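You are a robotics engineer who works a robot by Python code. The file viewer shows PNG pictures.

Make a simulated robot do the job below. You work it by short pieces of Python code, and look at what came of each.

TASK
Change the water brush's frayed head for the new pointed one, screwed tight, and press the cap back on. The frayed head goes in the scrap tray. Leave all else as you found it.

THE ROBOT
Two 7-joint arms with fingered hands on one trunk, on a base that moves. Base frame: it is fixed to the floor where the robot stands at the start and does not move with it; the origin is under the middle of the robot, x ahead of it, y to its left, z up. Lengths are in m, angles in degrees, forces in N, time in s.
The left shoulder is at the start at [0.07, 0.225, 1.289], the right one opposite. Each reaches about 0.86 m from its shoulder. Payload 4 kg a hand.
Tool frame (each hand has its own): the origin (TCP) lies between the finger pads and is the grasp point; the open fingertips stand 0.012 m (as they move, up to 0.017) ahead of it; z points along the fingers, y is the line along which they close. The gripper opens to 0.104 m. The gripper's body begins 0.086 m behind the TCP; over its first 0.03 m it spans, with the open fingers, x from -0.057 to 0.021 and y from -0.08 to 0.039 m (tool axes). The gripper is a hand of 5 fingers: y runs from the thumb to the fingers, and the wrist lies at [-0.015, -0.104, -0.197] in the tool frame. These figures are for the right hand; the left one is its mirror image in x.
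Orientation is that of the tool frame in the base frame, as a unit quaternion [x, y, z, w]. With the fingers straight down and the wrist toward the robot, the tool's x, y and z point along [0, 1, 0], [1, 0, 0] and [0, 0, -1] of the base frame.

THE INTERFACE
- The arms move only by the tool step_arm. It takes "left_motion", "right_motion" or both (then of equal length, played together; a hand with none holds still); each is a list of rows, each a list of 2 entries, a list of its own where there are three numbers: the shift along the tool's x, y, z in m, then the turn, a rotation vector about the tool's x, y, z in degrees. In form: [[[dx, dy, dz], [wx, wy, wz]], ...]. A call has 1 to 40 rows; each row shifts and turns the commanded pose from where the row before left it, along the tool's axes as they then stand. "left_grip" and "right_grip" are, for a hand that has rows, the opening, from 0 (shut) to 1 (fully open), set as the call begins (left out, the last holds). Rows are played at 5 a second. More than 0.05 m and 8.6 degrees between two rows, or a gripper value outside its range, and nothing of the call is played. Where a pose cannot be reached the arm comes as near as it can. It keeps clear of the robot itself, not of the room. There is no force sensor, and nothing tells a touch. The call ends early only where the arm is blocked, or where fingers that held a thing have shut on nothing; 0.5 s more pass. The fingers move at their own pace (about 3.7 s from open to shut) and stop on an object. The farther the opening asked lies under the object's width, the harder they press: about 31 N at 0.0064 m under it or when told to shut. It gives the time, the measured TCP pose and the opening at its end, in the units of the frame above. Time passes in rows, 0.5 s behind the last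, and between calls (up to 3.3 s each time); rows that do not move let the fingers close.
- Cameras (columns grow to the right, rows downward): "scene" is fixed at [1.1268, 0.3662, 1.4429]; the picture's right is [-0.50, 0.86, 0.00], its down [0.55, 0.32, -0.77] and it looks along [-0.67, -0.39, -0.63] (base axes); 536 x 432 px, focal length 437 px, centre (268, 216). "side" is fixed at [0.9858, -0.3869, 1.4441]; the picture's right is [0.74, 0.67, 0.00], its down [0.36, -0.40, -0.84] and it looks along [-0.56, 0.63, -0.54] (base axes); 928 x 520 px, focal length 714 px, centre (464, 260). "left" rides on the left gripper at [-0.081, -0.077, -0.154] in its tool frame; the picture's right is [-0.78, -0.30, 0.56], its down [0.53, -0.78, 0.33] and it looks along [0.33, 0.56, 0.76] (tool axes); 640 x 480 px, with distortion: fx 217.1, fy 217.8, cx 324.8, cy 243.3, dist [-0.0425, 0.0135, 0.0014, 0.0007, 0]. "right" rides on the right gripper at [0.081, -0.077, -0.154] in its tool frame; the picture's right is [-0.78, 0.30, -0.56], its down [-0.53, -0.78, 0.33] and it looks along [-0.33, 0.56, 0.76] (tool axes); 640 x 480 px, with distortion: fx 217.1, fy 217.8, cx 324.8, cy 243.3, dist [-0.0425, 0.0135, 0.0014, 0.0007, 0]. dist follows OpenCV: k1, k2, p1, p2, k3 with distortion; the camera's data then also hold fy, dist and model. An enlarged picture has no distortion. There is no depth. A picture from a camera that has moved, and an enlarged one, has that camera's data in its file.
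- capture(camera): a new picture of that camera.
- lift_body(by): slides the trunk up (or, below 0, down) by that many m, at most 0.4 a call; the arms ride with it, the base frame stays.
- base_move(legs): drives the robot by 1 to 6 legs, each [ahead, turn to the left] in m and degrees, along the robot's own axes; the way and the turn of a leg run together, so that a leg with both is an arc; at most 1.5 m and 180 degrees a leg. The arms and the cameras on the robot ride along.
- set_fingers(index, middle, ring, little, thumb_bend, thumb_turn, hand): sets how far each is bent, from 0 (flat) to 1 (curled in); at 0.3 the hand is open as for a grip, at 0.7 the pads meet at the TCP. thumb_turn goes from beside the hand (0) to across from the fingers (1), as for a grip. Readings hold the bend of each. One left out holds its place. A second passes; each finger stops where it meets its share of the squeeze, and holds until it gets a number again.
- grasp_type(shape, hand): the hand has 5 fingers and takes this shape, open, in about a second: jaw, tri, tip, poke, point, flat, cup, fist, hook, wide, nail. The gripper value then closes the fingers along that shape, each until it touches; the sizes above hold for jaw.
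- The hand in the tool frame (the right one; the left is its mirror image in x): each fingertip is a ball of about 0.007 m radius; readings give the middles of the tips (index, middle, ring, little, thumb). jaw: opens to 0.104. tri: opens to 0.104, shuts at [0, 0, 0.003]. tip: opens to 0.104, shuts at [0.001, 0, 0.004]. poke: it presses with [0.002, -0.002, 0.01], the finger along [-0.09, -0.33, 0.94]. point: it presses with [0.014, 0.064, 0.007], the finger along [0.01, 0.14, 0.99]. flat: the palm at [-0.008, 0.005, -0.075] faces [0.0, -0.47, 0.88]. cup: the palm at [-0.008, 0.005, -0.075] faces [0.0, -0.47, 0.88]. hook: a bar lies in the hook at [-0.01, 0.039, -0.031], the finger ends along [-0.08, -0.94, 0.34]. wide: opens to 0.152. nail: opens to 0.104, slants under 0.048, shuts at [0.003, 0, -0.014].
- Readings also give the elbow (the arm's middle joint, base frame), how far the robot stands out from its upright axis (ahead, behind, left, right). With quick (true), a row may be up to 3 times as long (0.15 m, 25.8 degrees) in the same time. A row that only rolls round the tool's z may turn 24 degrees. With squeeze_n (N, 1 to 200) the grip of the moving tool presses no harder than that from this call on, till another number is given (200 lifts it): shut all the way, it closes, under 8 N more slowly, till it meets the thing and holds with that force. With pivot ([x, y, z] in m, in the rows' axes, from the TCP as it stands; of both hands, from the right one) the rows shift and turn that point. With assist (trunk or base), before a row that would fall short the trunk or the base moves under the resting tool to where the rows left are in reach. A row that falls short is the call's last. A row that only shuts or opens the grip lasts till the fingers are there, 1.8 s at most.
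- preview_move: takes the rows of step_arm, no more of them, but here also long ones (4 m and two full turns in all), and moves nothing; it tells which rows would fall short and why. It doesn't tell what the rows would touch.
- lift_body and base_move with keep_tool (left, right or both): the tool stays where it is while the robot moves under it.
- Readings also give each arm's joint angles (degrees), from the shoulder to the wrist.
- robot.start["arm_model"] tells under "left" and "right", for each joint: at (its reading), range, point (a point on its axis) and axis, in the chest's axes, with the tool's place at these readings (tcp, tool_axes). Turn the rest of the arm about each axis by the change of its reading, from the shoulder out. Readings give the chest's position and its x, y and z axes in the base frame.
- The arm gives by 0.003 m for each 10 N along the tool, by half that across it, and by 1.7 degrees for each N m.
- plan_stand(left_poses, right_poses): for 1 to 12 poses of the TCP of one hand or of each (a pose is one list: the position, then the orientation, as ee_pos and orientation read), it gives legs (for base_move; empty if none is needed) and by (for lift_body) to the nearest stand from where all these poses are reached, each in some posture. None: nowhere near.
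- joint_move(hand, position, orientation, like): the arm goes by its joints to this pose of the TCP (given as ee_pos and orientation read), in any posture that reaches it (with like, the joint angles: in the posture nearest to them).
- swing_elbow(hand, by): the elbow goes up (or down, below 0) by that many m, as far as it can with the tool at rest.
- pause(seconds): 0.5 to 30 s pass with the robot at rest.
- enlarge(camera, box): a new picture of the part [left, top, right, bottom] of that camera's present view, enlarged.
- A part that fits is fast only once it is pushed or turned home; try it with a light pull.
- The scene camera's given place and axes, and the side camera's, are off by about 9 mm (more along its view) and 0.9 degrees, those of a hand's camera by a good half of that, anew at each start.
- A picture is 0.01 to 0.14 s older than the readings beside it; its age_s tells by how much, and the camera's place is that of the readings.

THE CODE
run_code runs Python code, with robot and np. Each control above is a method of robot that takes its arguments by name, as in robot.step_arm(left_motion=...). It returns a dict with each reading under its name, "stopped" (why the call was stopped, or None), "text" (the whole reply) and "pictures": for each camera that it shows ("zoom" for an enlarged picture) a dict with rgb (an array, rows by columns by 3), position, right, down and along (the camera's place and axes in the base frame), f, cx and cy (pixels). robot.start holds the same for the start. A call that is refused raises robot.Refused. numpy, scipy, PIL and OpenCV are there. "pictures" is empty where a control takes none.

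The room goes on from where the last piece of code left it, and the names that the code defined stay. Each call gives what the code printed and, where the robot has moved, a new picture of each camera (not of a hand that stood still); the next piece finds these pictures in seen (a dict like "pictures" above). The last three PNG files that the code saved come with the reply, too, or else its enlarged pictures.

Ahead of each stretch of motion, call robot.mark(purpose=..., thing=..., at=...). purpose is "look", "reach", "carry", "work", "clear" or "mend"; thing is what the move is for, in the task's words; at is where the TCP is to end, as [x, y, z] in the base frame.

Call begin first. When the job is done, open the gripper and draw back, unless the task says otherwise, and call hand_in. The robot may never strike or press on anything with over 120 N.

Request:
begin()

```text
The code runs in /workdir/runs/start0.
t: 0.0
left_ee_pos: [0.5035, 0.3658, 1.1022]
left_orientation: [0.707, 0.707, 0.0, 0.0]
left_opening: 0.1035
left_shape: jaw
left_bend: [0.3, 0.3, 0.3, 0.3, 0.3, 0.97]
left_fingertips: [[-0.006, 0.0578, 0.0031], [0.0112, 0.0596, 0.0033], [0.0276, 0.0604, -0.0007], [0.0437, 0.0573, -0.0188], [-0.0001, -0.059, 0.0022]]
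left_joint angles: [24.6, 52.4, -1.2, 117.9, 50.5, -94.3, 22.5]
left_elbow: [0.1704, 0.4853, 1.1129]
right_ee_pos: [0.5398, -0.1692, 1.1455]
right_orientation: [0.707, 0.707, 0.0, 0.0]
right_opening: 0.1036
right_shape: jaw
right_bend: [0.3, 0.3, 0.3, 0.3, 0.3, 0.97]
right_fingertips: [[0.0059, 0.0583, 0.0029], [-0.0113, 0.0593, 0.0035], [-0.0288, 0.0596, 0.0], [-0.0434, 0.0564, -0.0186], [0.0, -0.0593, 0.0024]]
right_joint angles: [71.2, 43.6, -56.6, 116.4, -127.9, 96.7, -121.4]
right_elbow: [0.3109, -0.4387, 1.2197]
trunk travel left (down, up): [-0.784, 0.156]
robot x, y, heading: [-0.0006, -0.0013, -0.4]
stands out: [0.616, 0.27, 0.565, 0.517]
chest position: [-0.0001, 0.0004, 1.2901]
chest axes: [[1.0, 0.0, -0.0002], [0.0, 1.0, -0.0001], [0.0002, 0.0001, 1.0]]
at 0 s; pictures: scene, right, left, side
```

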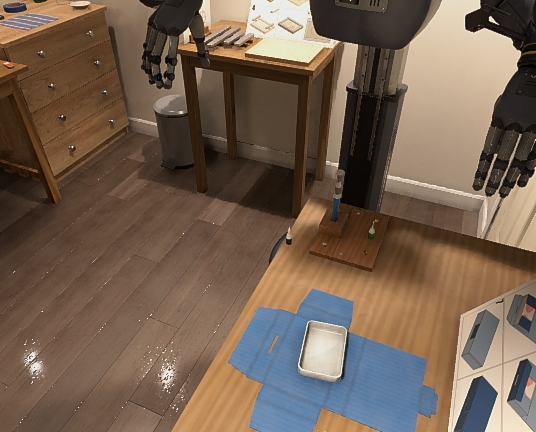

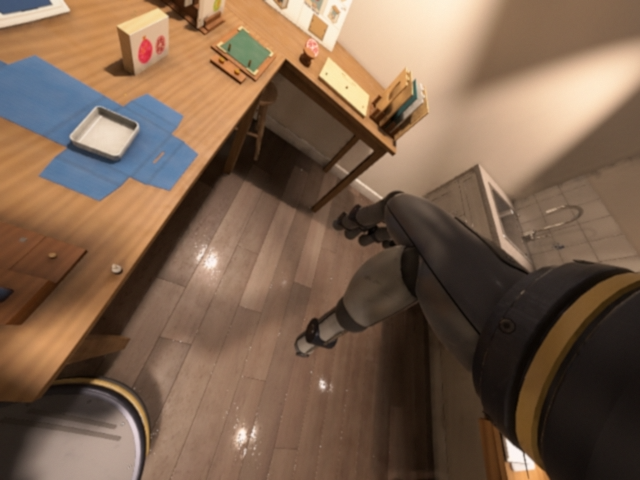

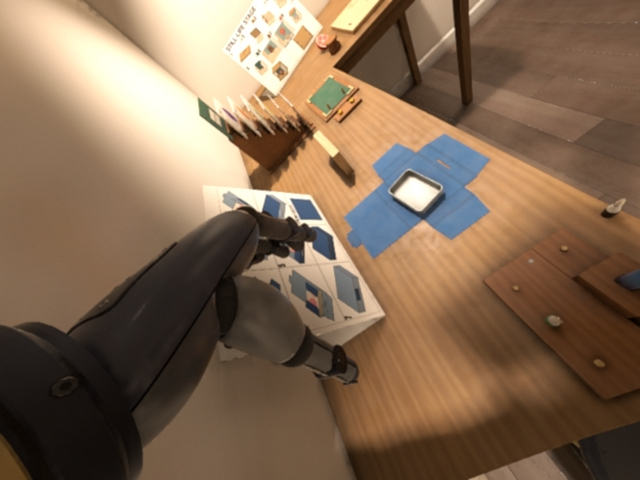

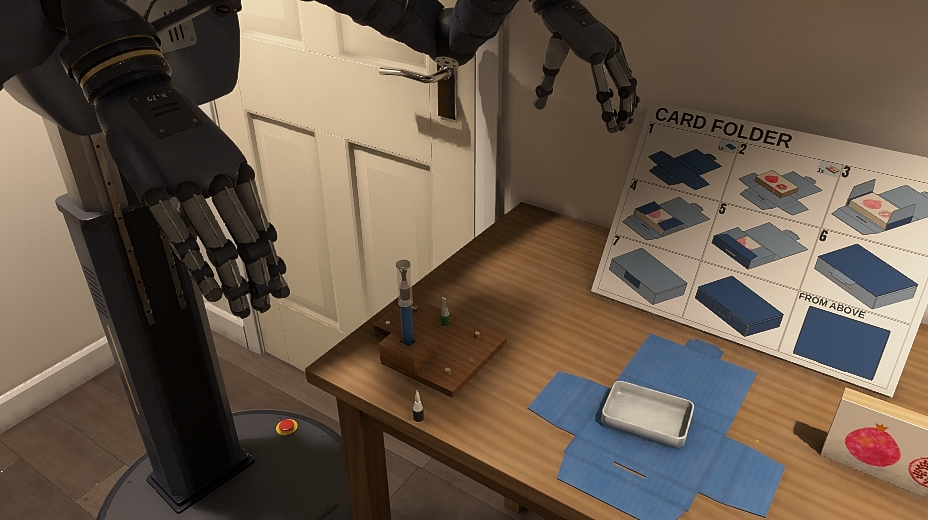

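```python
from PIL import Image
import json
def save(r,name):
    Image.fromarray(np.asarray(r['pictures']['zoom']['rgb']).astype('uint8')).save(name)
z1=robot.enlarge(camera='side',box=[350,240,530,440]); save(z1,'a.png')
z2=robot.enlarge(camera='scene',box=[270,155,400,285]); save(z2,'b.png')
z3=robot.enlarge(camera='left',box=[470,170,640,410]); save(z3,'c.png')
for z in (z1,z2,z3):
    p=z['pictures']['zoom']; print({k:(v if k!='rgb' else v.shape) for k,v in p.items()})
print(z1['text'])
print(robot.start.keys())
for k,p in robot.start['pictures'].items(): print(k,{k:(v if k!='rgb' else v.shape) for k,v in p.items()})
print(robot.start['arm_model'])
```

```text
{'position': array([ 0.9858, -0.3869,  1.4441]), 'right': array([0.743 , 0.6693, 0.    ]), 'down': array([ 0.3591, -0.3986, -0.8439]), 'along': array([-0.5648,  0.627 , -0.5365]), 'f': 1857.3, 'cx': 526.4, 'cy': 52.0, 'age_s': 0.019, 'rgb': (520, 928, 3)}
{'position': array([1.1268, 0.3662, 1.4429]), 'right': array([-0.5042,  0.8636,  0.    ]), 'down': array([ 0.5465,  0.3191, -0.7743]), 'along': array([-0.6686, -0.3904, -0.6329]), 'f': 1451.6, 'cx': 45.4, 'cy': 202.7, 'age_s': 0.043, 'rgb': (432, 536, 3)}
{'position': array([0.4271, 0.2854, 1.2539]), 'right': array([-0.2954, -0.7762, -0.5571]), 'down': array([-0.7772,  0.5343, -0.3325]), 'along': array([ 0.5556,  0.3348, -0.7611]), 'f': 422.9, 'cx': -16.3, 'cy': 147.7, 'age_s': 0.014, 'rgb': (480, 640, 3)}
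2.60 times; it has an f, cx and cy of its own
dict_keys(['stopped', 'text', 't', 'left_ee_pos', 'left_orientation', 'left_opening', 'left_shape', 'left_bend', 'left_fingertips', 'left_joint angles', 'left_elbow', 'right_ee_pos', 'right_orientation', 'right_opening', 'right_shape', 'right_bend', 'right_fingertips', 'right_joint angles', 'right_elbow', 'trunk travel left (down, up)', 'robot x, y, heading', 'stands out', 'chest position', 'chest axes', 'pictures', 'arm_model'])
scene {'position': array([1.1268, 0.3662, 1.4429]), 'right': array([-0.5042,  0.8636,  0.    ]), 'down': array([ 0.5465,  0.3191, -0.7743]), 'along': array([-0.6686, -0.3904, -0.6329]), 'f': 436.8, 'cx': 268.0, 'cy': 216.0, 'age_s': 0.043, 'rgb': (432, 536, 3)}
right {'position': array([ 0.4624, -0.089 ,  1.301 ]), 'right': array([ 0.2979, -0.7755,  0.5567]), 'down': array([-0.7765, -0.536 , -0.3311]), 'along': array([ 0.5552, -0.3337, -0.7618]), 'f': 217.1, 'cx': 324.8, 'cy': 243.3, 'fy': 217.8, 'dist': array([-0.0425,  0.0135,  0.0014,  0.0007,  0.    ]), 'model': 'radial', 'age_s': 0.034, 'rgb': (480, 640, 3)}
left {'position': array([0.4271, 0.2854, 1.2539]), 'right': array([-0.2954, -0.7762, -0.5571]), 'down': array([-0.7772,  0.5343, -0.3325]), 'along': array([ 0.5556,  0.3348, -0.7611]), 'f': 217.1, 'cx': 324.8, 'cy': 243.3, 'fy': 217.8, 'dist': array([-0.0425,  0.0135,  0.0014,  0.0007,  0.    ]), 'model': 'radial', 'age_s': 0.014, 'rgb': (480, 640, 3)}
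side {'position': array([ 0.9858, -0.3869,  1.4441]), 'right': array([0.743 , 0.6693, 0.    ]), 'down': array([ 0.3591, -0.3986, -0.8439]), 'along': array([-0.5648,  0.627 , -0.5365]), 'f': 714.3, 'cx': 464.0, 'cy': 260.0, 'age_s': 0.019, 'rgb': (520, 928, 3)}
{'left': {'at': [24.57, 52.43, -1.16, 117.89, 50.51, -94.3, 22.53], 'range': [[-66.0, 170.0], [-23.0, 147.0], [-147.0, 147.0], [2.0, 144.0], [-164.0, 164.0], [-115.0, 115.0], [-172.0, 172.0]], 'point': [[0.0698, 0.1549, 0.0001], [0.0698, 0.2249, 0.0001], [0.0949, 0.3034, -0.0548], [0.1718, 0.4862, -0.1749], [0.2534, 0.4623, -0.12], [0.399, 0.3818, 0.0095], [0.4321, 0.3818, -0.0344]], 'axis': [[0.0, -1.0, -0.0001], [0.9094, 0.0, 0.416], [-0.2537, -0.7926, 0.5545], [0.3113, -0.6096, -0.729], [-0.6908, 0.3817, -0.6141], [-0.3057, -0.9239, -0.2303], [-0.6016, -0.0001, 0.7988]], 'slides': [False, False, False, False, False, False, False], 'tcp': [0.5034, 0.3668, -0.1878], 'tool_axes': [[-0.0003, 1.0, -0.0002], [1.0, 0.0003, -0.0002], [-0.0002, -0.0002, -1.0]]}, 'right': {'at': [71.25, 43.59, -56.59, 116.38, -127.9, 96.74, -121.36], 'range': [[-66.0, 170.0], [-23.0, 147.0], [-147.0, 147.0], [2.0, 144.0], [-164.0, 164.0], [-115.0, 115.0], [-172.0, 172.0]], 'point': [[0.0698, -0.1551, 0.0001], [0.0698, -0.2251, 0.0001], [0.1377, -0.2933, -0.023], [0.3105, -0.4405, -0.07], [0.3632, -0.3634, -0.031], [0.4353, -0.1847, 0.0543], [0.4684, -0.1846, 0.0104]], 'axis': [[0.0, -1.0, -0.0001], [-0.3213, 0.0001, -0.947], [0.6858, -0.6895, -0.2328], [-0.0914, -0.3989, 0.9124], [0.342, 0.848, 0.405], [-0.6819, 0.5205, -0.514], [0.602, 0.0001, -0.7985]], 'slides': [False, False, False, False, False, False, False], 'tcp': [0.5398, -0.1696, -0.1429], 'tool_axes': [[0.0, 1.0, 0.0001], [1.0, 0.0, 0.0002], [0.0002, 0.0001, -1.0]]}}
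at 0 s; pictures: a.png, b.png, c.png
```

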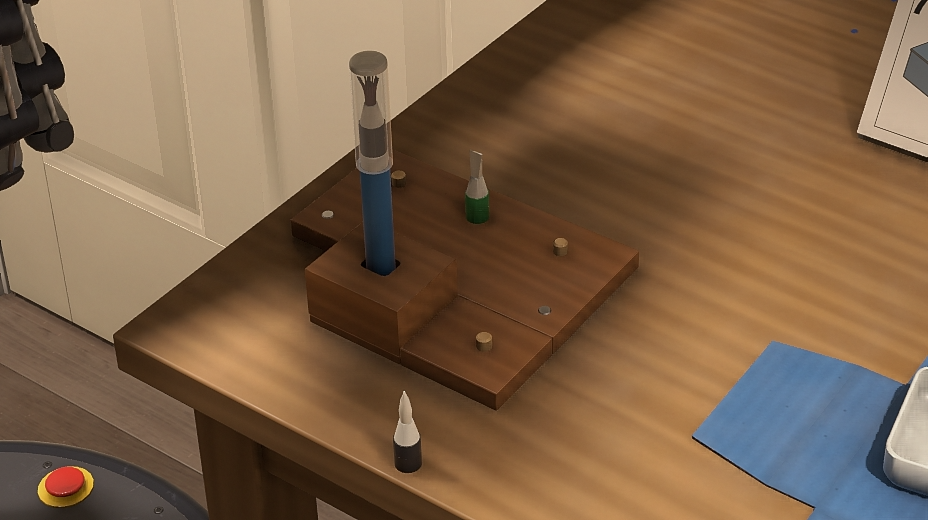

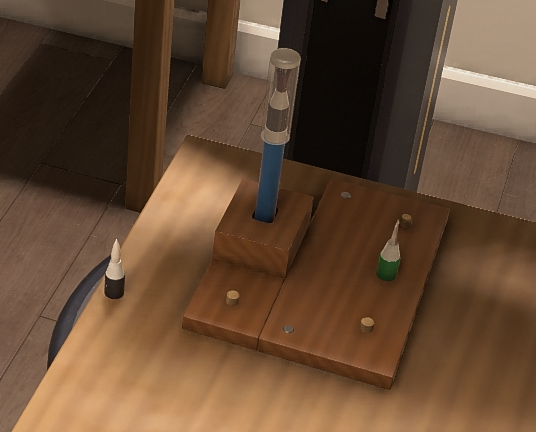

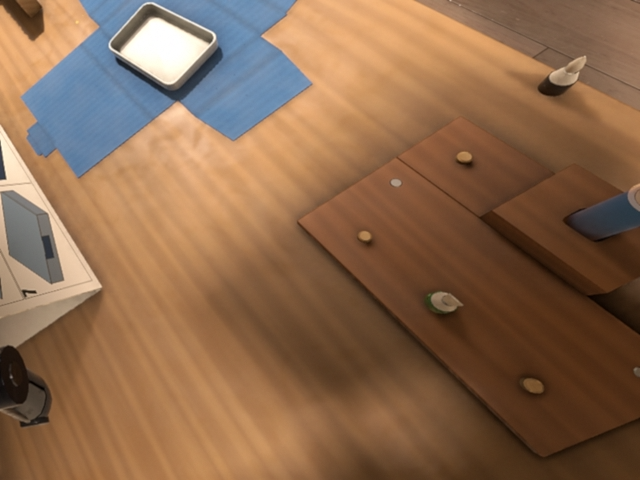

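```python
Z={}
def zoom(cam,box,name):
    r=robot.enlarge(camera=cam,box=box); save(r,name); Z[name]=r['pictures']['zoom']
    p=Z[name]; print(name,r['text'],p['f'],p['cx'],p['cy']); return p
zoom('side',[360,255,450,355],'a.png')
zoom('scene',[300,162,380,232],'b.png')
zoom('side',[380,360,480,440],'c.png')
```

```text
a.png 5.20 times; it has an f, cx and cy of its own 3714.6 770.8 26.0
b.png 6.17 times; it has an f, cx and cy of its own 2695.8 -176.3 333.3
c.png 6.50 times; it has an f, cx and cy of its own 4643.2 685.0 -650.0
at 0 s; pictures: a.png, b.png, c.png
```

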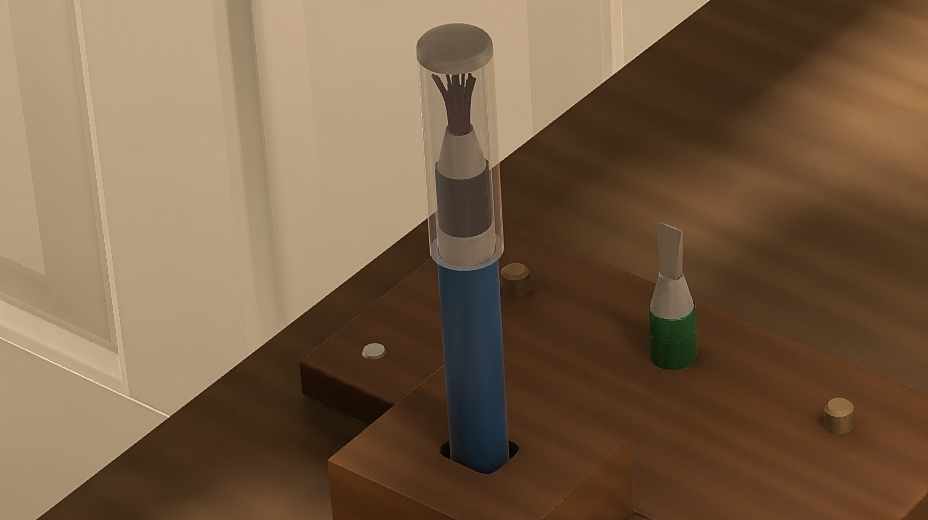

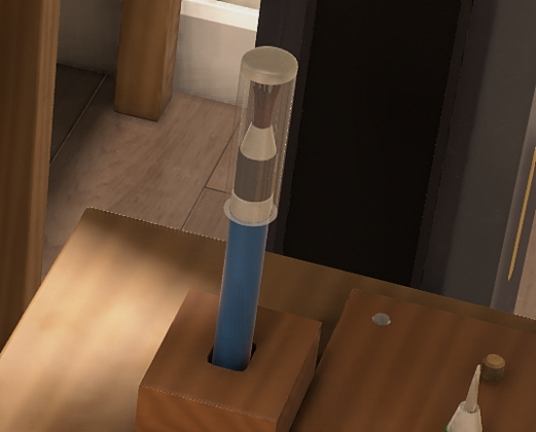

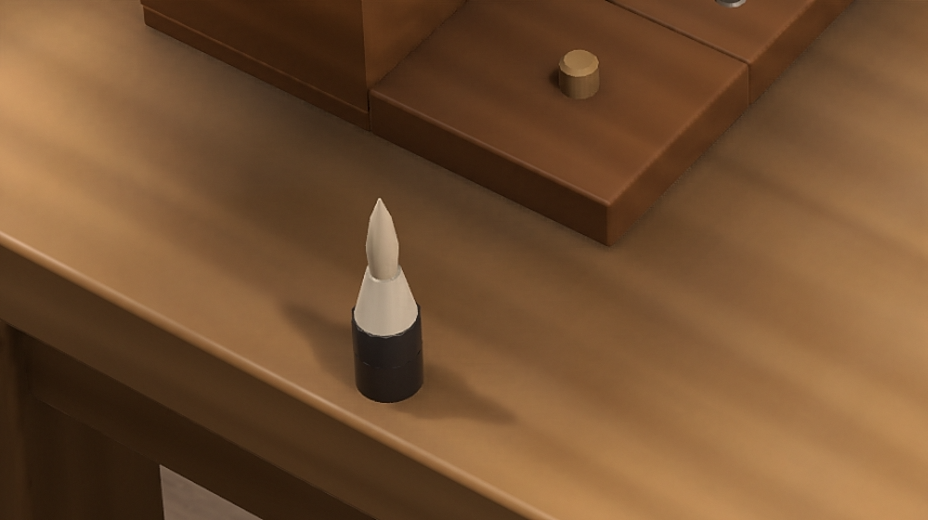

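```python
Z['side1']=z1['pictures']['zoom']; Z['scene1']=z2['pictures']['zoom']; Z['left1']=z3['pictures']['zoom']
Z['side2']=Z['a.png']; Z['scene2']=Z['b.png']; Z['side3']=Z['c.png']
zoom('right',[0,210,150,340],'right1.png')
zoom('left',[540,185,640,330],'left2.png')
zoom('scene',[272,205,352,275],'scene3.png')
```

```text
right1.png 3.58 times; it has an f, cx and cy of its own 776.8 1205.2 124.6
left2.png 3.22 times; it has an f, cx and cy of its own 698.7 -444.3 194.8
scene3.png 6.17 times; it has an f, cx and cy of its own 2695.8 -3.5 67.9
at 0 s; pictures: right1.png, left2.png, scene3.png
```

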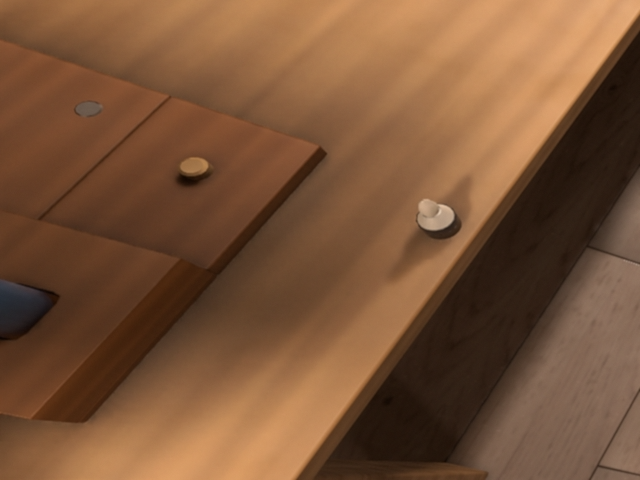

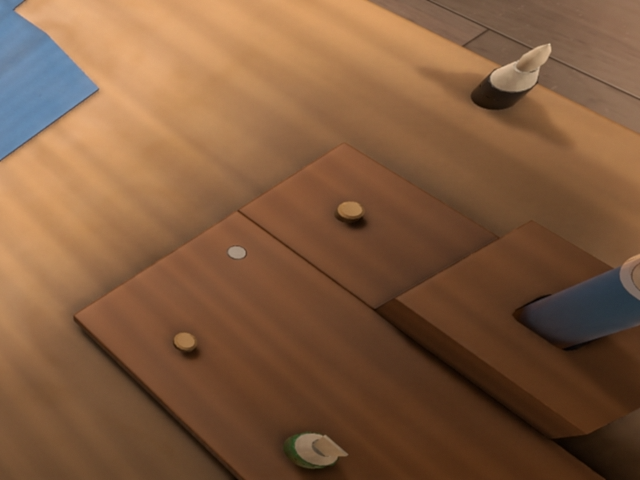

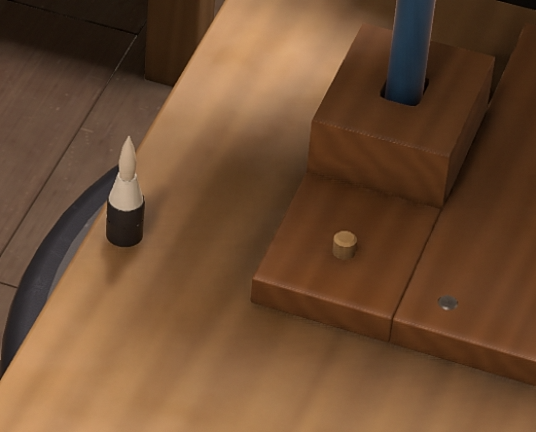

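```python
from scipy.spatial.transform import Rotation as Rot
from scipy.optimize import least_squares
np.set_printoptions(precision=4,suppress=True,linewidth=160)
for k in ['right1','left2','scene3']: Z[k]=Z[k+'.png']
def camof(n):
    for c in ('side','scene','left','right'):
        if n.startswith(c): return c
def Rc(p): 
    M=np.array([p['right'],p['down'],p['along']]).T
    u,s,vt=np.linalg.svd(M); return u@vt
corr={c:np.zeros(6) for c in ('side','scene','left','right')}
def pose(n,cr=None):
    p=Z[n]; c=(cr or corr)[camof(n)]; R=Rc(p)
    return np.array(p['position'])+R@c[:3], R@Rot.from_rotvec(c[3:]).as_matrix()
def proj(n,X,cr=None):
    t,R=pose(n,cr); p=Z[n]; v=(np.asarray(X)-t)@R
    return np.stack([p['f']*v[...,0]/v[...,2]+p['cx'],p['f']*v[...,1]/v[...,2]+p['cy']],-1)
def ray(n,uv,cr=None):
    t,R=pose(n,cr); p=Z[n]; d=R@np.array([(uv[0]-p['cx'])/p['f'],(uv[1]-p['cy'])/p['f'],1]); return t,d/np.linalg.norm(d)
def tri(o,cr=None):
    A=np.zeros((3,3));b=np.zeros(3)
    for n,uv in o.items():
        t,d=ray(n,uv,cr); P=np.eye(3)-np.outer(d,d); A+=P;b+=P@t
    return np.linalg.solve(A,b)
def onz(n,uv,z):
    t,d=ray(n,uv); return t+d*(z-t[2])/d[2]
obs={
'A':dict(side3=(578.5,62),scene3=(344.5,238),left2=(350,209.5),right1=(194,166)),
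'B':dict(side1=(544.5,310),scene3=(447.5,302),left2=(237,252.5),right1=(88.5,108.5)),
'Ctip':dict(side3=(380,198.5),scene3=(129,135.5),left2=(550,44)),
'D':dict(side3=(609,207),scene3=(251.5,279),left2=(345,143),right1=(320,147)),
'E':dict(side2=(839,407),scene1=(367.5,321),left2=(184.5,341)),
'F':dict(side2=(515,271),scene2=(495,360),left1=(533,385)),
'G':dict(side2=(373.5,350),scene2=(381,318),left1=(638,372)),
'H':dict(side1=(398,313),scene3=(311,122),left2=(530,221),right1=(180,259)),
'I':dict(side2=(631,440),scene3=(448,160),left2=(396,299)),
'J':dict(side2=(329,460),scene3=(362,26),right1=(32,418)),
'K':dict(side1=(639,251),left2=(74,317)),
'Lcap':dict(side2=(454.5,43),scene2=(270,62)),
}
cams=['side','scene','left','right']
def BA(obs,known=[]):
    names=list(obs)
    x0=np.concatenate([np.concatenate([corr[c] for c in cams])]+[tri(obs[k]) for k in names])
    def res(x):
        cr={c:x[6*i:6*i+6] for i,c in enumerate(cams)}; r=[]
        for c in cams:
            s=1 if c in('side','scene') else .55
            r+=list(cr[c][:3]/(np.array([.005,.005,.007])*s))+list(cr[c][3:]/(np.radians(.55)*s))
        for j,k in enumerate(names):
            X=x[24+3*j:27+3*j]
            for n,uv in obs[k].items(): r+=list((proj(n,X,cr)-uv)/1.2)
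        for n,uv,X,s in known: r+=list((proj(n,X,cr)-uv)/s)
        return np.array(r)
    s=least_squares(res,x0)
    for i,c in enumerate(cams): corr[c]=s.x[6*i:6*i+6]; print(c,corr[c][:3],np.degrees(corr[c][3:]))
    P={}
    for j,k in enumerate(names):
        X=s.x[24+3*j:27+3*j];P[k]=X; print(k,X,{n:np.round(proj(n,X)-uv,1).tolist() for n,uv in obs[k].items()})
    for n,uv,X,s_ in known: print(n,np.round(proj(n,X)-uv,1))
    return P
P=BA(obs)
zoom('side',[170,230,310,330],'side_rh.png')
zoom('side',[520,60,660,145],'side_lh.png')
zoom('scene',[130,20,230,100],'scene_rh.png')
```

```text
side [-0.0032 -0.0014  0.0028] [-0.3121 -0.0237  0.2312]
scene [-0.0041 -0.0034 -0.0106] [-0.1463 -0.4769 -0.2094]
left [ 0.0003 -0.0023  0.0054] [-0.1204  0.005  -0.1779]
right [-0.0024  0.0019 -0.0039] [-0.1006 -0.3642 -0.2394]
A [0.4942 0.121  0.822 ] {'side3': [1.0, 0.3], 'scene3': [-0.3, 0.1], 'left2': [1.3, -0.2], 'right1': [-0.8, 0.3]}
B [0.4986 0.162  0.8158] {'side1': [0.4, 0.1], 'scene3': [0.5, -0.2], 'left2': [-0.1, -0.4], 'right1': [0.2, 0.6]}
Ctip [0.514  0.0466 0.85  ] {'side3': [-0.1, -0.8], 'scene3': [-1.8, 0.8], 'left2': [-0.1, 1.0]}
D [0.5215 0.0999 0.8149] {'side3': [-0.4, 0.1], 'scene3': [0.2, 0.1], 'left2': [-0.1, -0.1], 'right1': [-0.1, -0.7]}
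E [0.4728 0.2039 0.8213] {'side2': [0.3, 0.0], 'scene1': [0.8, 0.3], 'left2': [0.8, -0.3]}
F [0.3642 0.1894 0.8212] {'side2': [-0.9, -0.7], 'scene2': [-0.5, 0.5], 'left1': [-1.1, -0.1]}
G [0.356  0.1432 0.8156] {'side2': [1.2, -0.2], 'scene2': [0.3, 1.4], 'left1': [2.4, -0.2]}
H [0.4627 0.0922 0.8386] {'side1': [-0.7, -0.6], 'scene3': [0.2, -0.3], 'left2': [-0.6, 0.3], 'right1': [0.6, 0.1]}
I [0.4559 0.1412 0.8386] {'side2': [-1.0, 1.1], 'scene3': [0.7, -2.1], 'left2': [-1.8, -0.4]}
J [0.404  0.0846 0.8385] {'side2': [0.1, 0.7], 'scene3': [0.3, -0.8], 'right1': [-0.2, -0.2]}
K [0.5029 0.2332 0.8139] {'side1': [-0.3, 0.0], 'left2': [-0.2, -0.1]}
Lcap [0.4288 0.1135 0.9623] {'side2': [-0.1, -0.2], 'scene2': [-0.1, 0.3]}
side_rh.png 5.20 times; it has an f, cx and cy of its own 3714.6 1628.8 156.0
side_lh.png 6.12 times; it has an f, cx and cy of its own 4370.1 -306.8 1223.5
scene_rh.png 5.36 times; it has an f, cx and cy of its own 2341.3 739.7 1052.2
at 0 s; pictures: side_rh.png, side_lh.png, scene_rh.png
```

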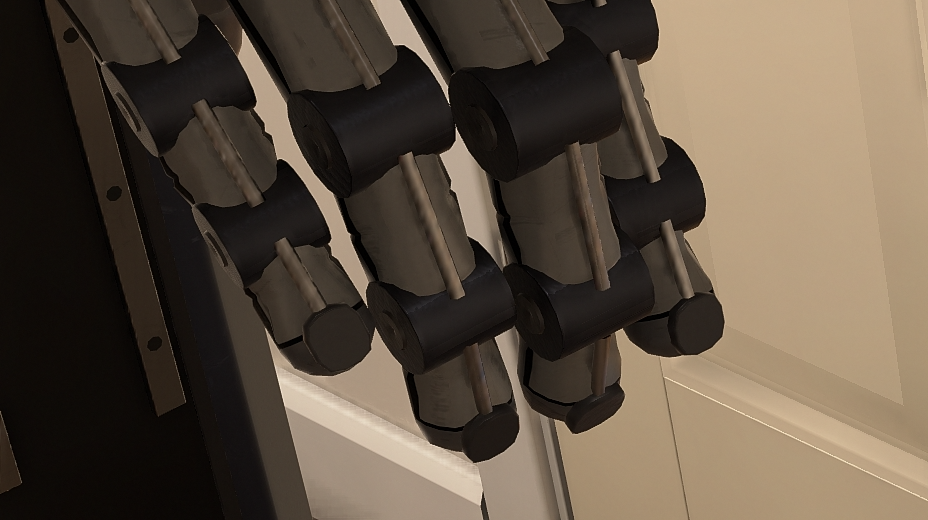

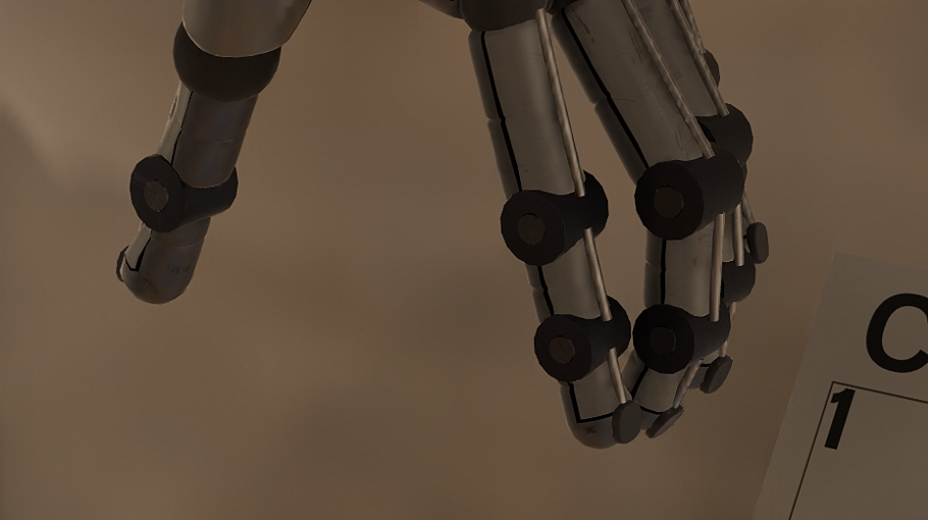

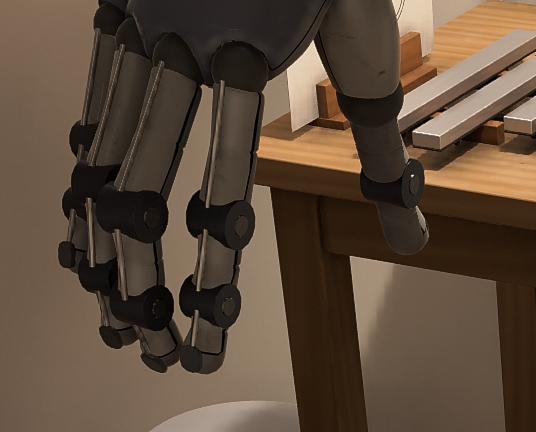

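```python
import cv2
S=robot.start
def tips(S,h):
    R=Rot.from_quat(S[h+'_orientation']).as_matrix(); return np.array(S[h+'_ee_pos'])+np.array(S[h+'_fingertips'])@R.T
def overlay(n,pts,r=0.007,out='o.png',col=(0,255,0),gain=1.0):
    im=np.clip(np.array(Z[n]['rgb']).astype(float)*gain,0,255).astype('uint8').copy(); t,R=pose(n)
    for X in pts:
        uv=proj(n,X); d=(X-t)@R[:,2]
        cv2.circle(im,(int(uv[0]*16),int(uv[1]*16)),int(16*Z[n]['f']*r/d),col,1,cv2.LINE_AA,4); print(n,uv,Z[n]['f']*r/d)
    Image.fromarray(im).save(out)
overlay('side_rh.png',tips(S,'right'),out='a.png',gain=1.8)
overlay('side_lh.png',tips(S,'left'),out='b.png',gain=1.8)
overlay('scene_rh.png',tips(S,'right'),out='c.png',gain=1.5)
```

```text
side_rh.png [662.4508 336.3705] 50.16467273981129
side_rh.png [562.8875 397.5642] 51.250390491550114
side_rh.png [448.6276 435.8243] 52.59730294617277
side_rh.png [310.6099 361.2738] 54.51387968778212
side_rh.png [180.9473  59.3857] 44.78429521321111
side_lh.png [613.7248 421.6412] 34.39861202127405
side_lh.png [666.0064 400.5397] 34.02228364750171
side_lh.png [713.4159 360.6469] 33.73608887512219
side_lh.png [751.4671 252.6686] 33.661574796368384
side_lh.png [169.0193 273.7078] 31.92263942219344
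scene_rh.png [188.3172 361.8006] 21.51223098512468
scene_rh.png [146.431  353.8146] 21.329080992973626
scene_rh.png [103.8681 333.0696] 21.204287034842462
scene_rh.png [ 67.3075 265.9833] 21.311649494770176
scene_rh.png [393.9867 242.3259] 19.46810241222969
at 0 s; pictures: a.png, b.png, c.png
```

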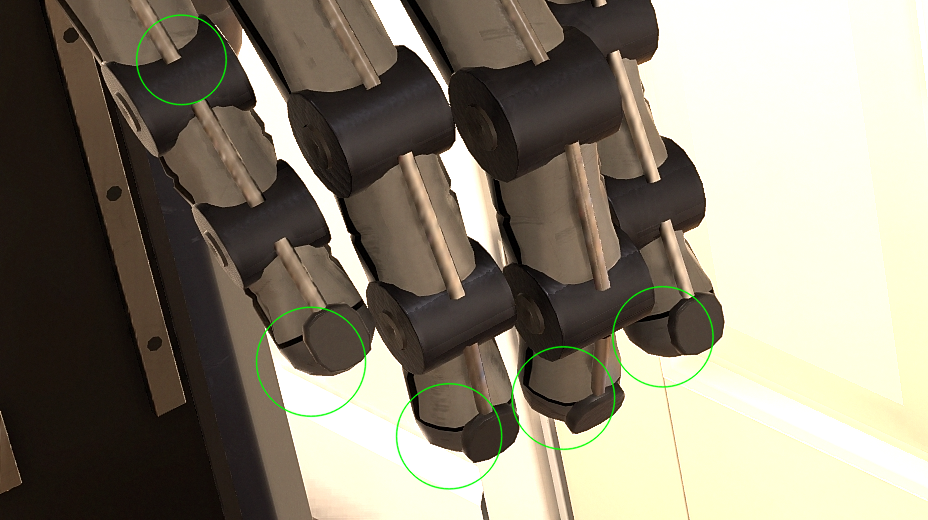

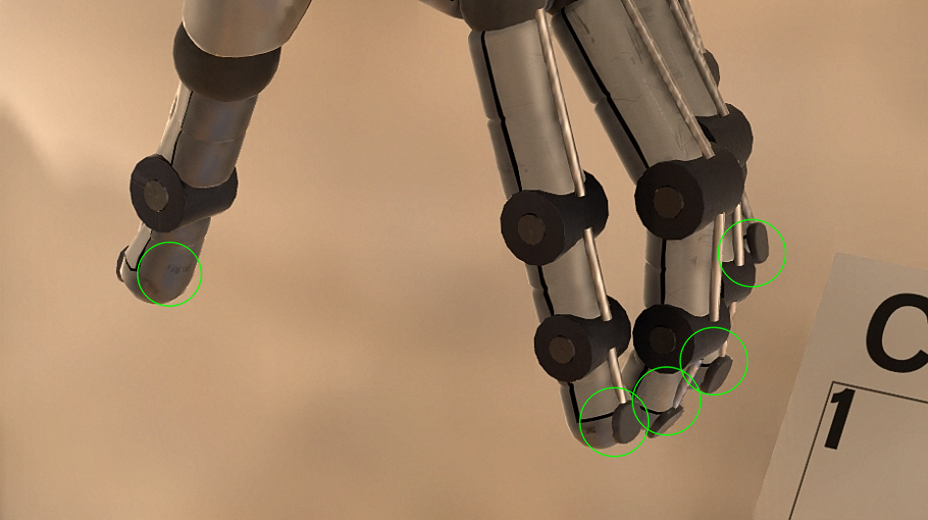

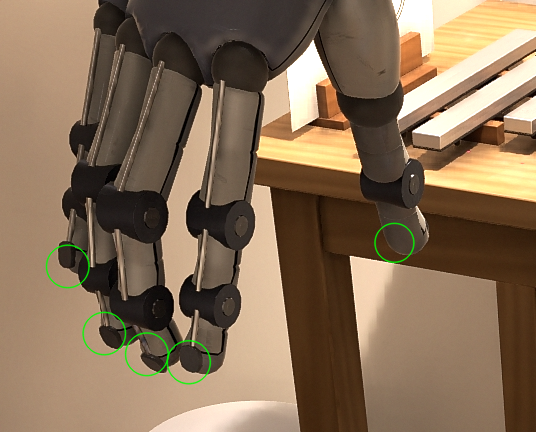

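```python
zoom('scene',[456,140,536,205],'scene_lh.png')
zoom('left',[270,200,380,400],'left_lh.png')
zoom('right',[280,190,400,370],'right_rh.png')
overlay('scene_lh.png',tips(S,'left'),out='a.png',gain=1.8)
overlay('left_lh.png',tips(S,'left'),out='b.png',gain=1.5)
overlay('right_rh.png',tips(S,'right'),out='c.png',gain=1.8)
```

```text
scene_lh.png 6.65 times; it has an f, cx and cy of its own 2903.2 -1245.2 505.1
left_lh.png 2.37 times; it has an f, cx and cy of its own 514.6 319.6 102.9
right_rh.png 2.64 times; it has an f, cx and cy of its own 573.7 279.2 141.4
scene_lh.png [138.2524 303.7296] 33.517240564107446
scene_lh.png [223.7147 333.5684] 33.95917041526699
scene_lh.png [315.0013 343.8334] 34.511432611527056
scene_lh.png [435.9717 286.3142] 35.464362415704024
scene_lh.png [263.2974  58.8227] 29.848385608388188
left_lh.png [291.7889  75.5881] 17.003567505163154
left_lh.png [260.2196  94.7999] 16.465309385005845
left_lh.png [225.6769 110.5934] 16.249666985570112
left_lh.png [168.4683 122.9971] 17.02531733794495
left_lh.png [380.8961 389.2853] 24.266947135033586
right_rh.png [314.3657 102.2741] 17.877087065564034
right_rh.png [346.3554 124.9454] 17.360666031461417
right_rh.png [383.5662 144.8565] 17.119811100019845
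right_rh.png [441.7959 155.9651] 17.97813853449074
right_rh.png [218.0043 422.3257] 24.897679593309533
at 0 s; pictures: a.png, b.png, c.png
```

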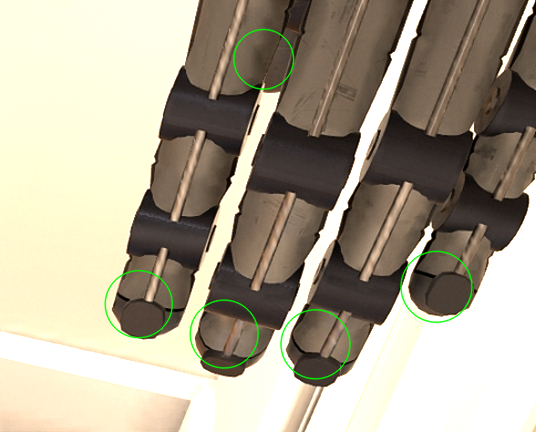

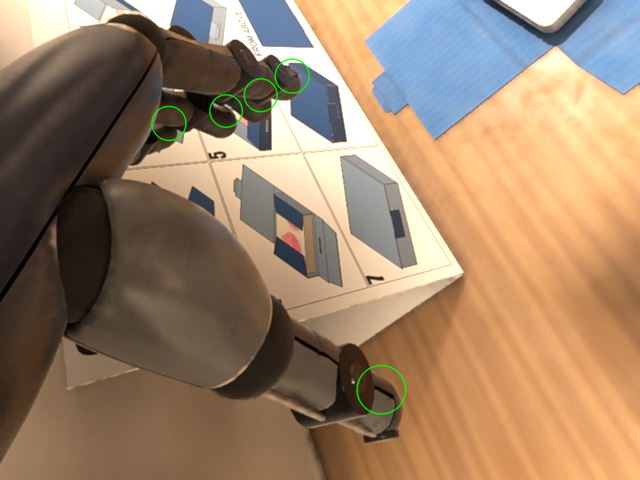

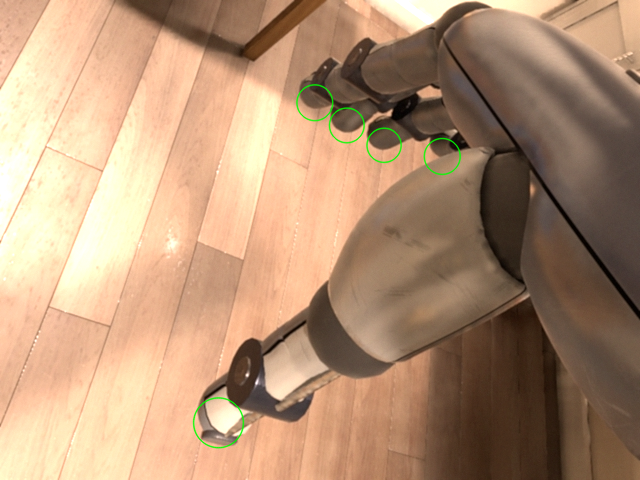

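```python
tl,tr=tips(S,'left'),tips(S,'right')
known=[('side_rh.png',(672,308),tr[0],5),('side_rh.png',(571,371),tr[1],5),('side_rh.png',(462,403),tr[2],5),('side_rh.png',(322,328),tr[3],5),
('side_lh.png',(597,417),tl[0],3),('side_lh.png',(157,272),tl[4],3),
('scene_rh.png',(205,353),tr[0],2.5),('scene_rh.png',(408,234),tr[4],2.5),
('scene_lh.png',(147,301),tl[0],3.5),('scene_lh.png',(231,334),tl[1],3.5),('scene_lh.png',(321,345),tl[2],3.5),('scene_lh.png',(444,283),tl[3],3.5),
('left_lh.png',(290,82),tl[0],3),('left_lh.png',(257,103),tl[1],3),('left_lh.png',(376,410),tl[4],4),
('right_rh.png',(317,91),tr[0],3),('right_rh.png',(348,115),tr[1],3),('right_rh.png',(385,134),tr[2],3),('right_rh.png',(224,410),tr[4],4)]
P=BA(obs,known)
M={}
M['flange']=tri(dict(side2=(467,251),scene2=(251,211)))
M['collartop']=tri(dict(side2=(462.5,166),scene2=(258,149)))
M['conetop']=tri(dict(side2=(459.5,129),scene2=(262,123)))
M['collarbot']=tri(dict(side2=(465.5,224),scene2=(252.5,191)))
M['socket']=tri(dict(side2=(479,453),scene2=(232,354)))
M['newbase']=tri(dict(side3=(390,380),scene3=(124.5,233)))
M['newcollartop']=tri(dict(side3=(386,315),scene3=(125.5,199)))
M['newconetop']=tri(dict(side3=(384,271),scene3=(127,175)))
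for k,v in M.items(): print(k,v)
def width(n,px,X):
    t,R=pose(n); return px*((X-t)@R[:,2])/Z[n]['f']
print('cap top d',width('side2',77,P['Lcap']),width('scene2',57,P['Lcap']))
print('flange d',width('side2',74,M['flange']),width('scene2',54,M['flange']))
print('collar d',width('side2',54,M['collartop']),width('scene2',39,M['collartop']))
print('barrel',width('side2',59,M['socket']),width('scene2',38,M['socket']))
print('new',width('side3',68,M['newbase']),width('scene3',37,M['newbase']))
```

```text
side [-0.0041  0.0045 -0.0037] [-0.0886  0.1176  0.2847]
scene [-0.0089 -0.0024 -0.0142] [-0.2697 -0.3555 -0.5172]
left [ 0.0011 -0.0057  0.008 ] [-0.2017  0.0416  0.0175]
right [-0.0037  0.0064 -0.0017] [ 0.1275 -0.1645  0.2819]
A [0.4966 0.1201 0.82  ] {'side3': [0.8, 0.3], 'scene3': [-0.5, 0.2], 'left2': [1.1, -0.1], 'right1': [-0.8, 0.0]}
B [0.5011 0.1611 0.814 ] {'side1': [0.1, 0.1], 'scene3': [-0.5, 0.0], 'left2': [-0.3, -0.5], 'right1': [-0.5, 0.5]}
Ctip [0.5164 0.0452 0.8476] {'side3': [0.2, -0.5], 'scene3': [-1.4, 0.4], 'left2': [0.2, 0.9]}
D [0.5239 0.0989 0.8126] {'side3': [-0.7, -0.0], 'scene3': [0.2, 0.1], 'left2': [-0.5, 0.1], 'right1': [0.2, -0.8]}
E [0.4754 0.2032 0.8199] {'side2': [-0.1, -0.2], 'scene1': [0.4, 0.7], 'left2': [0.3, -0.3]}
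F [0.3667 0.1887 0.8203] {'side2': [-0.8, -0.8], 'scene2': [-0.6, 0.7], 'left1': [-0.8, 0.0]}
G [0.3584 0.1424 0.8144] {'side2': [1.6, 0.0], 'scene2': [0.5, 1.5], 'left1': [2.9, -0.2]}
H [0.465  0.0912 0.8366] {'side1': [-0.7, -0.6], 'scene3': [0.8, -0.3], 'left2': [-0.3, 0.6], 'right1': [1.0, -0.2]}
I [0.4584 0.1403 0.837 ] {'side2': [-1.0, 1.0], 'scene3': [0.7, -1.9], 'left2': [-1.8, -0.4]}
J [0.4062 0.0836 0.8369] {'side2': [0.4, 0.9], 'scene3': [0.8, -1.3], 'right1': [0.1, 0.0]}
K [0.5056 0.2325 0.8125] {'side1': [-0.9, 0.0], 'left2': [-0.6, -0.2]}
Lcap [0.4317 0.1119 0.9614] {'side2': [0.0, 0.0], 'scene2': [0.0, -0.0]}
side_rh.png [-1.7  0.2]
side_rh.png [ 1.2 -3.1]
side_rh.png [-2.3  1.7]
side_rh.png [2.  1.5]
side_lh.png [ 1.4 -0.9]
side_lh.png [ 0.4 -0.8]
scene_rh.png [-1.4  0.4]
scene_rh.png [-0.3  1.4]
scene_lh.png [-0.2  0.8]
scene_lh.png [ 0.6 -2.1]
scene_lh.png [ 1.3 -2.5]
scene_lh.png [-1.   2.9]
left_lh.png [-0.9  1. ]
left_lh.png [ 0.3 -0.7]
left_lh.png [ 3.9 -5. ]
right_rh.png [-1.5  1.4]
right_rh.png [-0.1  0.3]
right_rh.png [0.6 1.2]
right_rh.png [-1.9  3.5]
flange [0.4317 0.1119 0.9003]
collartop [0.4321 0.1116 0.9263]
conetop [0.4317 0.1118 0.9369]
collarbot [0.432  0.1116 0.9089]
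socket [0.4319 0.1118 0.8365]
newbase [0.5161 0.0453 0.8014]
newcollartop [0.5162 0.0453 0.8181]
newconetop [0.5161 0.0454 0.8293]
cap top d 0.018410572719982365 0.018641439453042707
flange d 0.018348929100289162 0.018439616858961862
collar d 0.013180685624840411 0.013075464184103498
barrel 0.015171323494265245 0.013547364779110048
new 0.012959705140676018 0.013089984206237488
at 0 s; pictures: none, as the robot has not moved
```

```python
zoom('side',[580,360,720,460],'side_tray.png')
zoom('scene',[275,305,375,395],'scene_tray.png')
print('green',tri(dict(side2=(673.5,355),scene1=(388,272))),tri(dict(side2=(671,226),scene1=(398,220))))
print('table edge',onz('side3',(0,232),0.801),onz('side3',(540,510),0.801),onz('side1',(115,335),0.801),onz('side1',(545,0),0.801))
BX=np.array([0.4318,0.1118])
def Rdown(psi):
    a=np.radians(psi); y=np.array([np.cos(a),np.sin(a),0]); z=np.array([0,0,-1.]); return Rot.from_matrix(np.array([np.cross(y,z),y,z]).T)
def RsideL(az,pitch):
    a=np.radians(az);p=np.radians(pitch); z=np.array([np.cos(a)*np.cos(p),np.sin(a)*np.cos(p),-np.sin(p)]); y=np.array([-np.sin(a),np.cos(a),0]); return Rot.from_matrix(np.array([np.cross(y,z),y,z]).T)
def rows_of(p0,R0,poses):
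    rows=[]
    for p,R in poses:
        rows.append([R0.inv().apply(np.array(p)-p0).tolist(),np.degrees((R0.inv()*R).as_rotvec()).tolist()]); p0,R0=np.array(p),R
    return rows
def cur(h,S_=None):
    S_=S_ or S; return np.array(S_[h+'_ee_pos']),Rot.from_quat(S_[h+'_orientation'])
p0,R0=cur('right')
T=[*BX,0.922]
for seq in ([45,90,120,140,160,180,200,220],[45,0,-20,-40,-60,-80,-100]):
    r=robot.preview_move(right_motion=rows_of(p0,R0,[([*BX,1.02],Rdown(45))]+[(T,Rdown(a)) for a in seq])); print(seq,r['text'])
p0,R0=cur('left')
for az,pi in ((-23,10),(-10,10),(7,10),(-23,0),(-40,10),(-23,25)):
    R=RsideL(az,pi); Tl=np.array([*BX,0.875])
    r=robot.preview_move(left_motion=rows_of(p0,R0,[(Tl-R.apply([0,0,0.07])+[0,0,0.06],R),(Tl,R)])); print(az,pi,r['text'])
print(r.keys())
```

```text
side_tray.png 5.20 times; it has an f, cx and cy of its own 3714.6 -503.2 -520.0
scene_tray.png 4.80 times; it has an f, cx and cy of its own 2096.7 -5.6 -427.2
green [0.4206 0.1962 0.8146] [0.421  0.1957 0.859 ]
table edge [0.4301 0.0228 0.801 ] [0.5605 0.0402 0.801 ] [0.3373 0.0099 0.801 ] [0.2815 0.4116 0.801 ]
[45, 90, 120, 140, 160, 180, 200, 220] right hand would fall short: row 4, 5, 6, 7, 8, 9 (row 4: joint 3, 5 at its end (1 is at the shoulder); short by 0.002 m and 6.0 degrees; the last pose is in reach with the trunk moved by -0.1 m; with assist the robot looks for a place from which the rows are in reach)
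right fingertips at the last pose, as now bent (base frame): [[0.391, 0.07, 0.92], [0.38, 0.082, 0.919], [0.369, 0.095, 0.923], [0.361, 0.108, 0.942], [0.477, 0.149, 0.921]]
[45, 0, -20, -40, -60, -80, -100] right hand would fall short: row 7, 8 (row 7: the arm would meet the robot's body; short by 0.001 m and 5.0 degrees; no clear posture reaches the last pose from here; it does with the base 0.1 m ahead and 0.0 to the left and the trunk moved by -0.15; it does with the tool turned by [15.0, -3.0, 0.0] degrees about the base axes; with assist the robot looks for a place from which the rows are in reach)
right fingertips at the last pose, as now bent (base frame): [[0.428, 0.053, 0.92], [0.411, 0.055, 0.919], [0.394, 0.058, 0.923], [0.38, 0.063, 0.942], [0.442, 0.17, 0.921]]
-23 10 left hand would fall short: row 1, 2 (row 1: joint 7 at its end (1 is at the shoulder); short by 0.004 m and 1.0 degrees; another posture of the arm reaches the last pose; with assist the robot looks for a place from which the rows are in reach)
left fingertips at the last pose, as now bent (base frame): [[0.458, 0.165, 0.88], [0.457, 0.166, 0.863], [0.451, 0.17, 0.847], [0.43, 0.175, 0.835], [0.411, 0.058, 0.874]]
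-10 10 left hand would fall short: row 2 (row 2: joint 7 at its end (1 is at the shoulder); short by 0.092 m and 0.0 degrees; another posture of the arm reaches the last pose; with assist the robot looks for a place from which the rows are in reach)
left fingertips at the last pose, as now bent (base frame): [[0.446, 0.169, 0.88], [0.444, 0.171, 0.863], [0.437, 0.173, 0.847], [0.416, 0.173, 0.835], [0.424, 0.054, 0.874]]
7 10 left hand would fall short: row 1, 2 (row 1: joint 4 at its end (1 is at the shoulder); short by 0.208 m and 74.0 degrees; another posture of the arm reaches the last pose; with assist the robot looks for a place from which the rows are in reach)
left fingertips at the last pose, as now bent (base frame): [[0.429, 0.171, 0.88], [0.427, 0.172, 0.863], [0.42, 0.172, 0.847], [0.399, 0.166, 0.835], [0.441, 0.054, 0.874]]
-23 0 left hand would fall short: row 1, 2 (row 1: joint 7 at its end (1 is at the shoulder); short by 0.044 m and 15.0 degrees; another posture of the arm reaches the last pose; with assist the robot looks for a place from which the rows are in reach)
left fingertips at the last pose, as now bent (base frame): [[0.457, 0.165, 0.88], [0.459, 0.166, 0.863], [0.455, 0.168, 0.846], [0.437, 0.173, 0.831], [0.411, 0.058, 0.874]]
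-40 10 every row is in reach
left fingertips at the last pose, as now bent (base frame): [[0.472, 0.155, 0.88], [0.471, 0.157, 0.863], [0.467, 0.162, 0.847], [0.448, 0.173, 0.835], [0.395, 0.066, 0.874]]
-23 25 left hand would fall short: row 1, 2 (row 1: joint 4 at its end (1 is at the shoulder); short by 0.145 m and 44.0 degrees; another posture of the arm reaches the last pose; with assist the robot looks for a place from which the rows are in reach)
left fingertips at the last pose, as now bent (base frame): [[0.459, 0.164, 0.879], [0.454, 0.168, 0.863], [0.444, 0.173, 0.849], [0.422, 0.179, 0.843], [0.411, 0.058, 0.874]]
dict_keys(['stopped', 'text', 'left hand would fall short', 'left fingertips at the last pose, as now bent (base frame)', 'pictures'])
at 0 s; pictures: scene, side, side_tray.png, scene_tray.png
```

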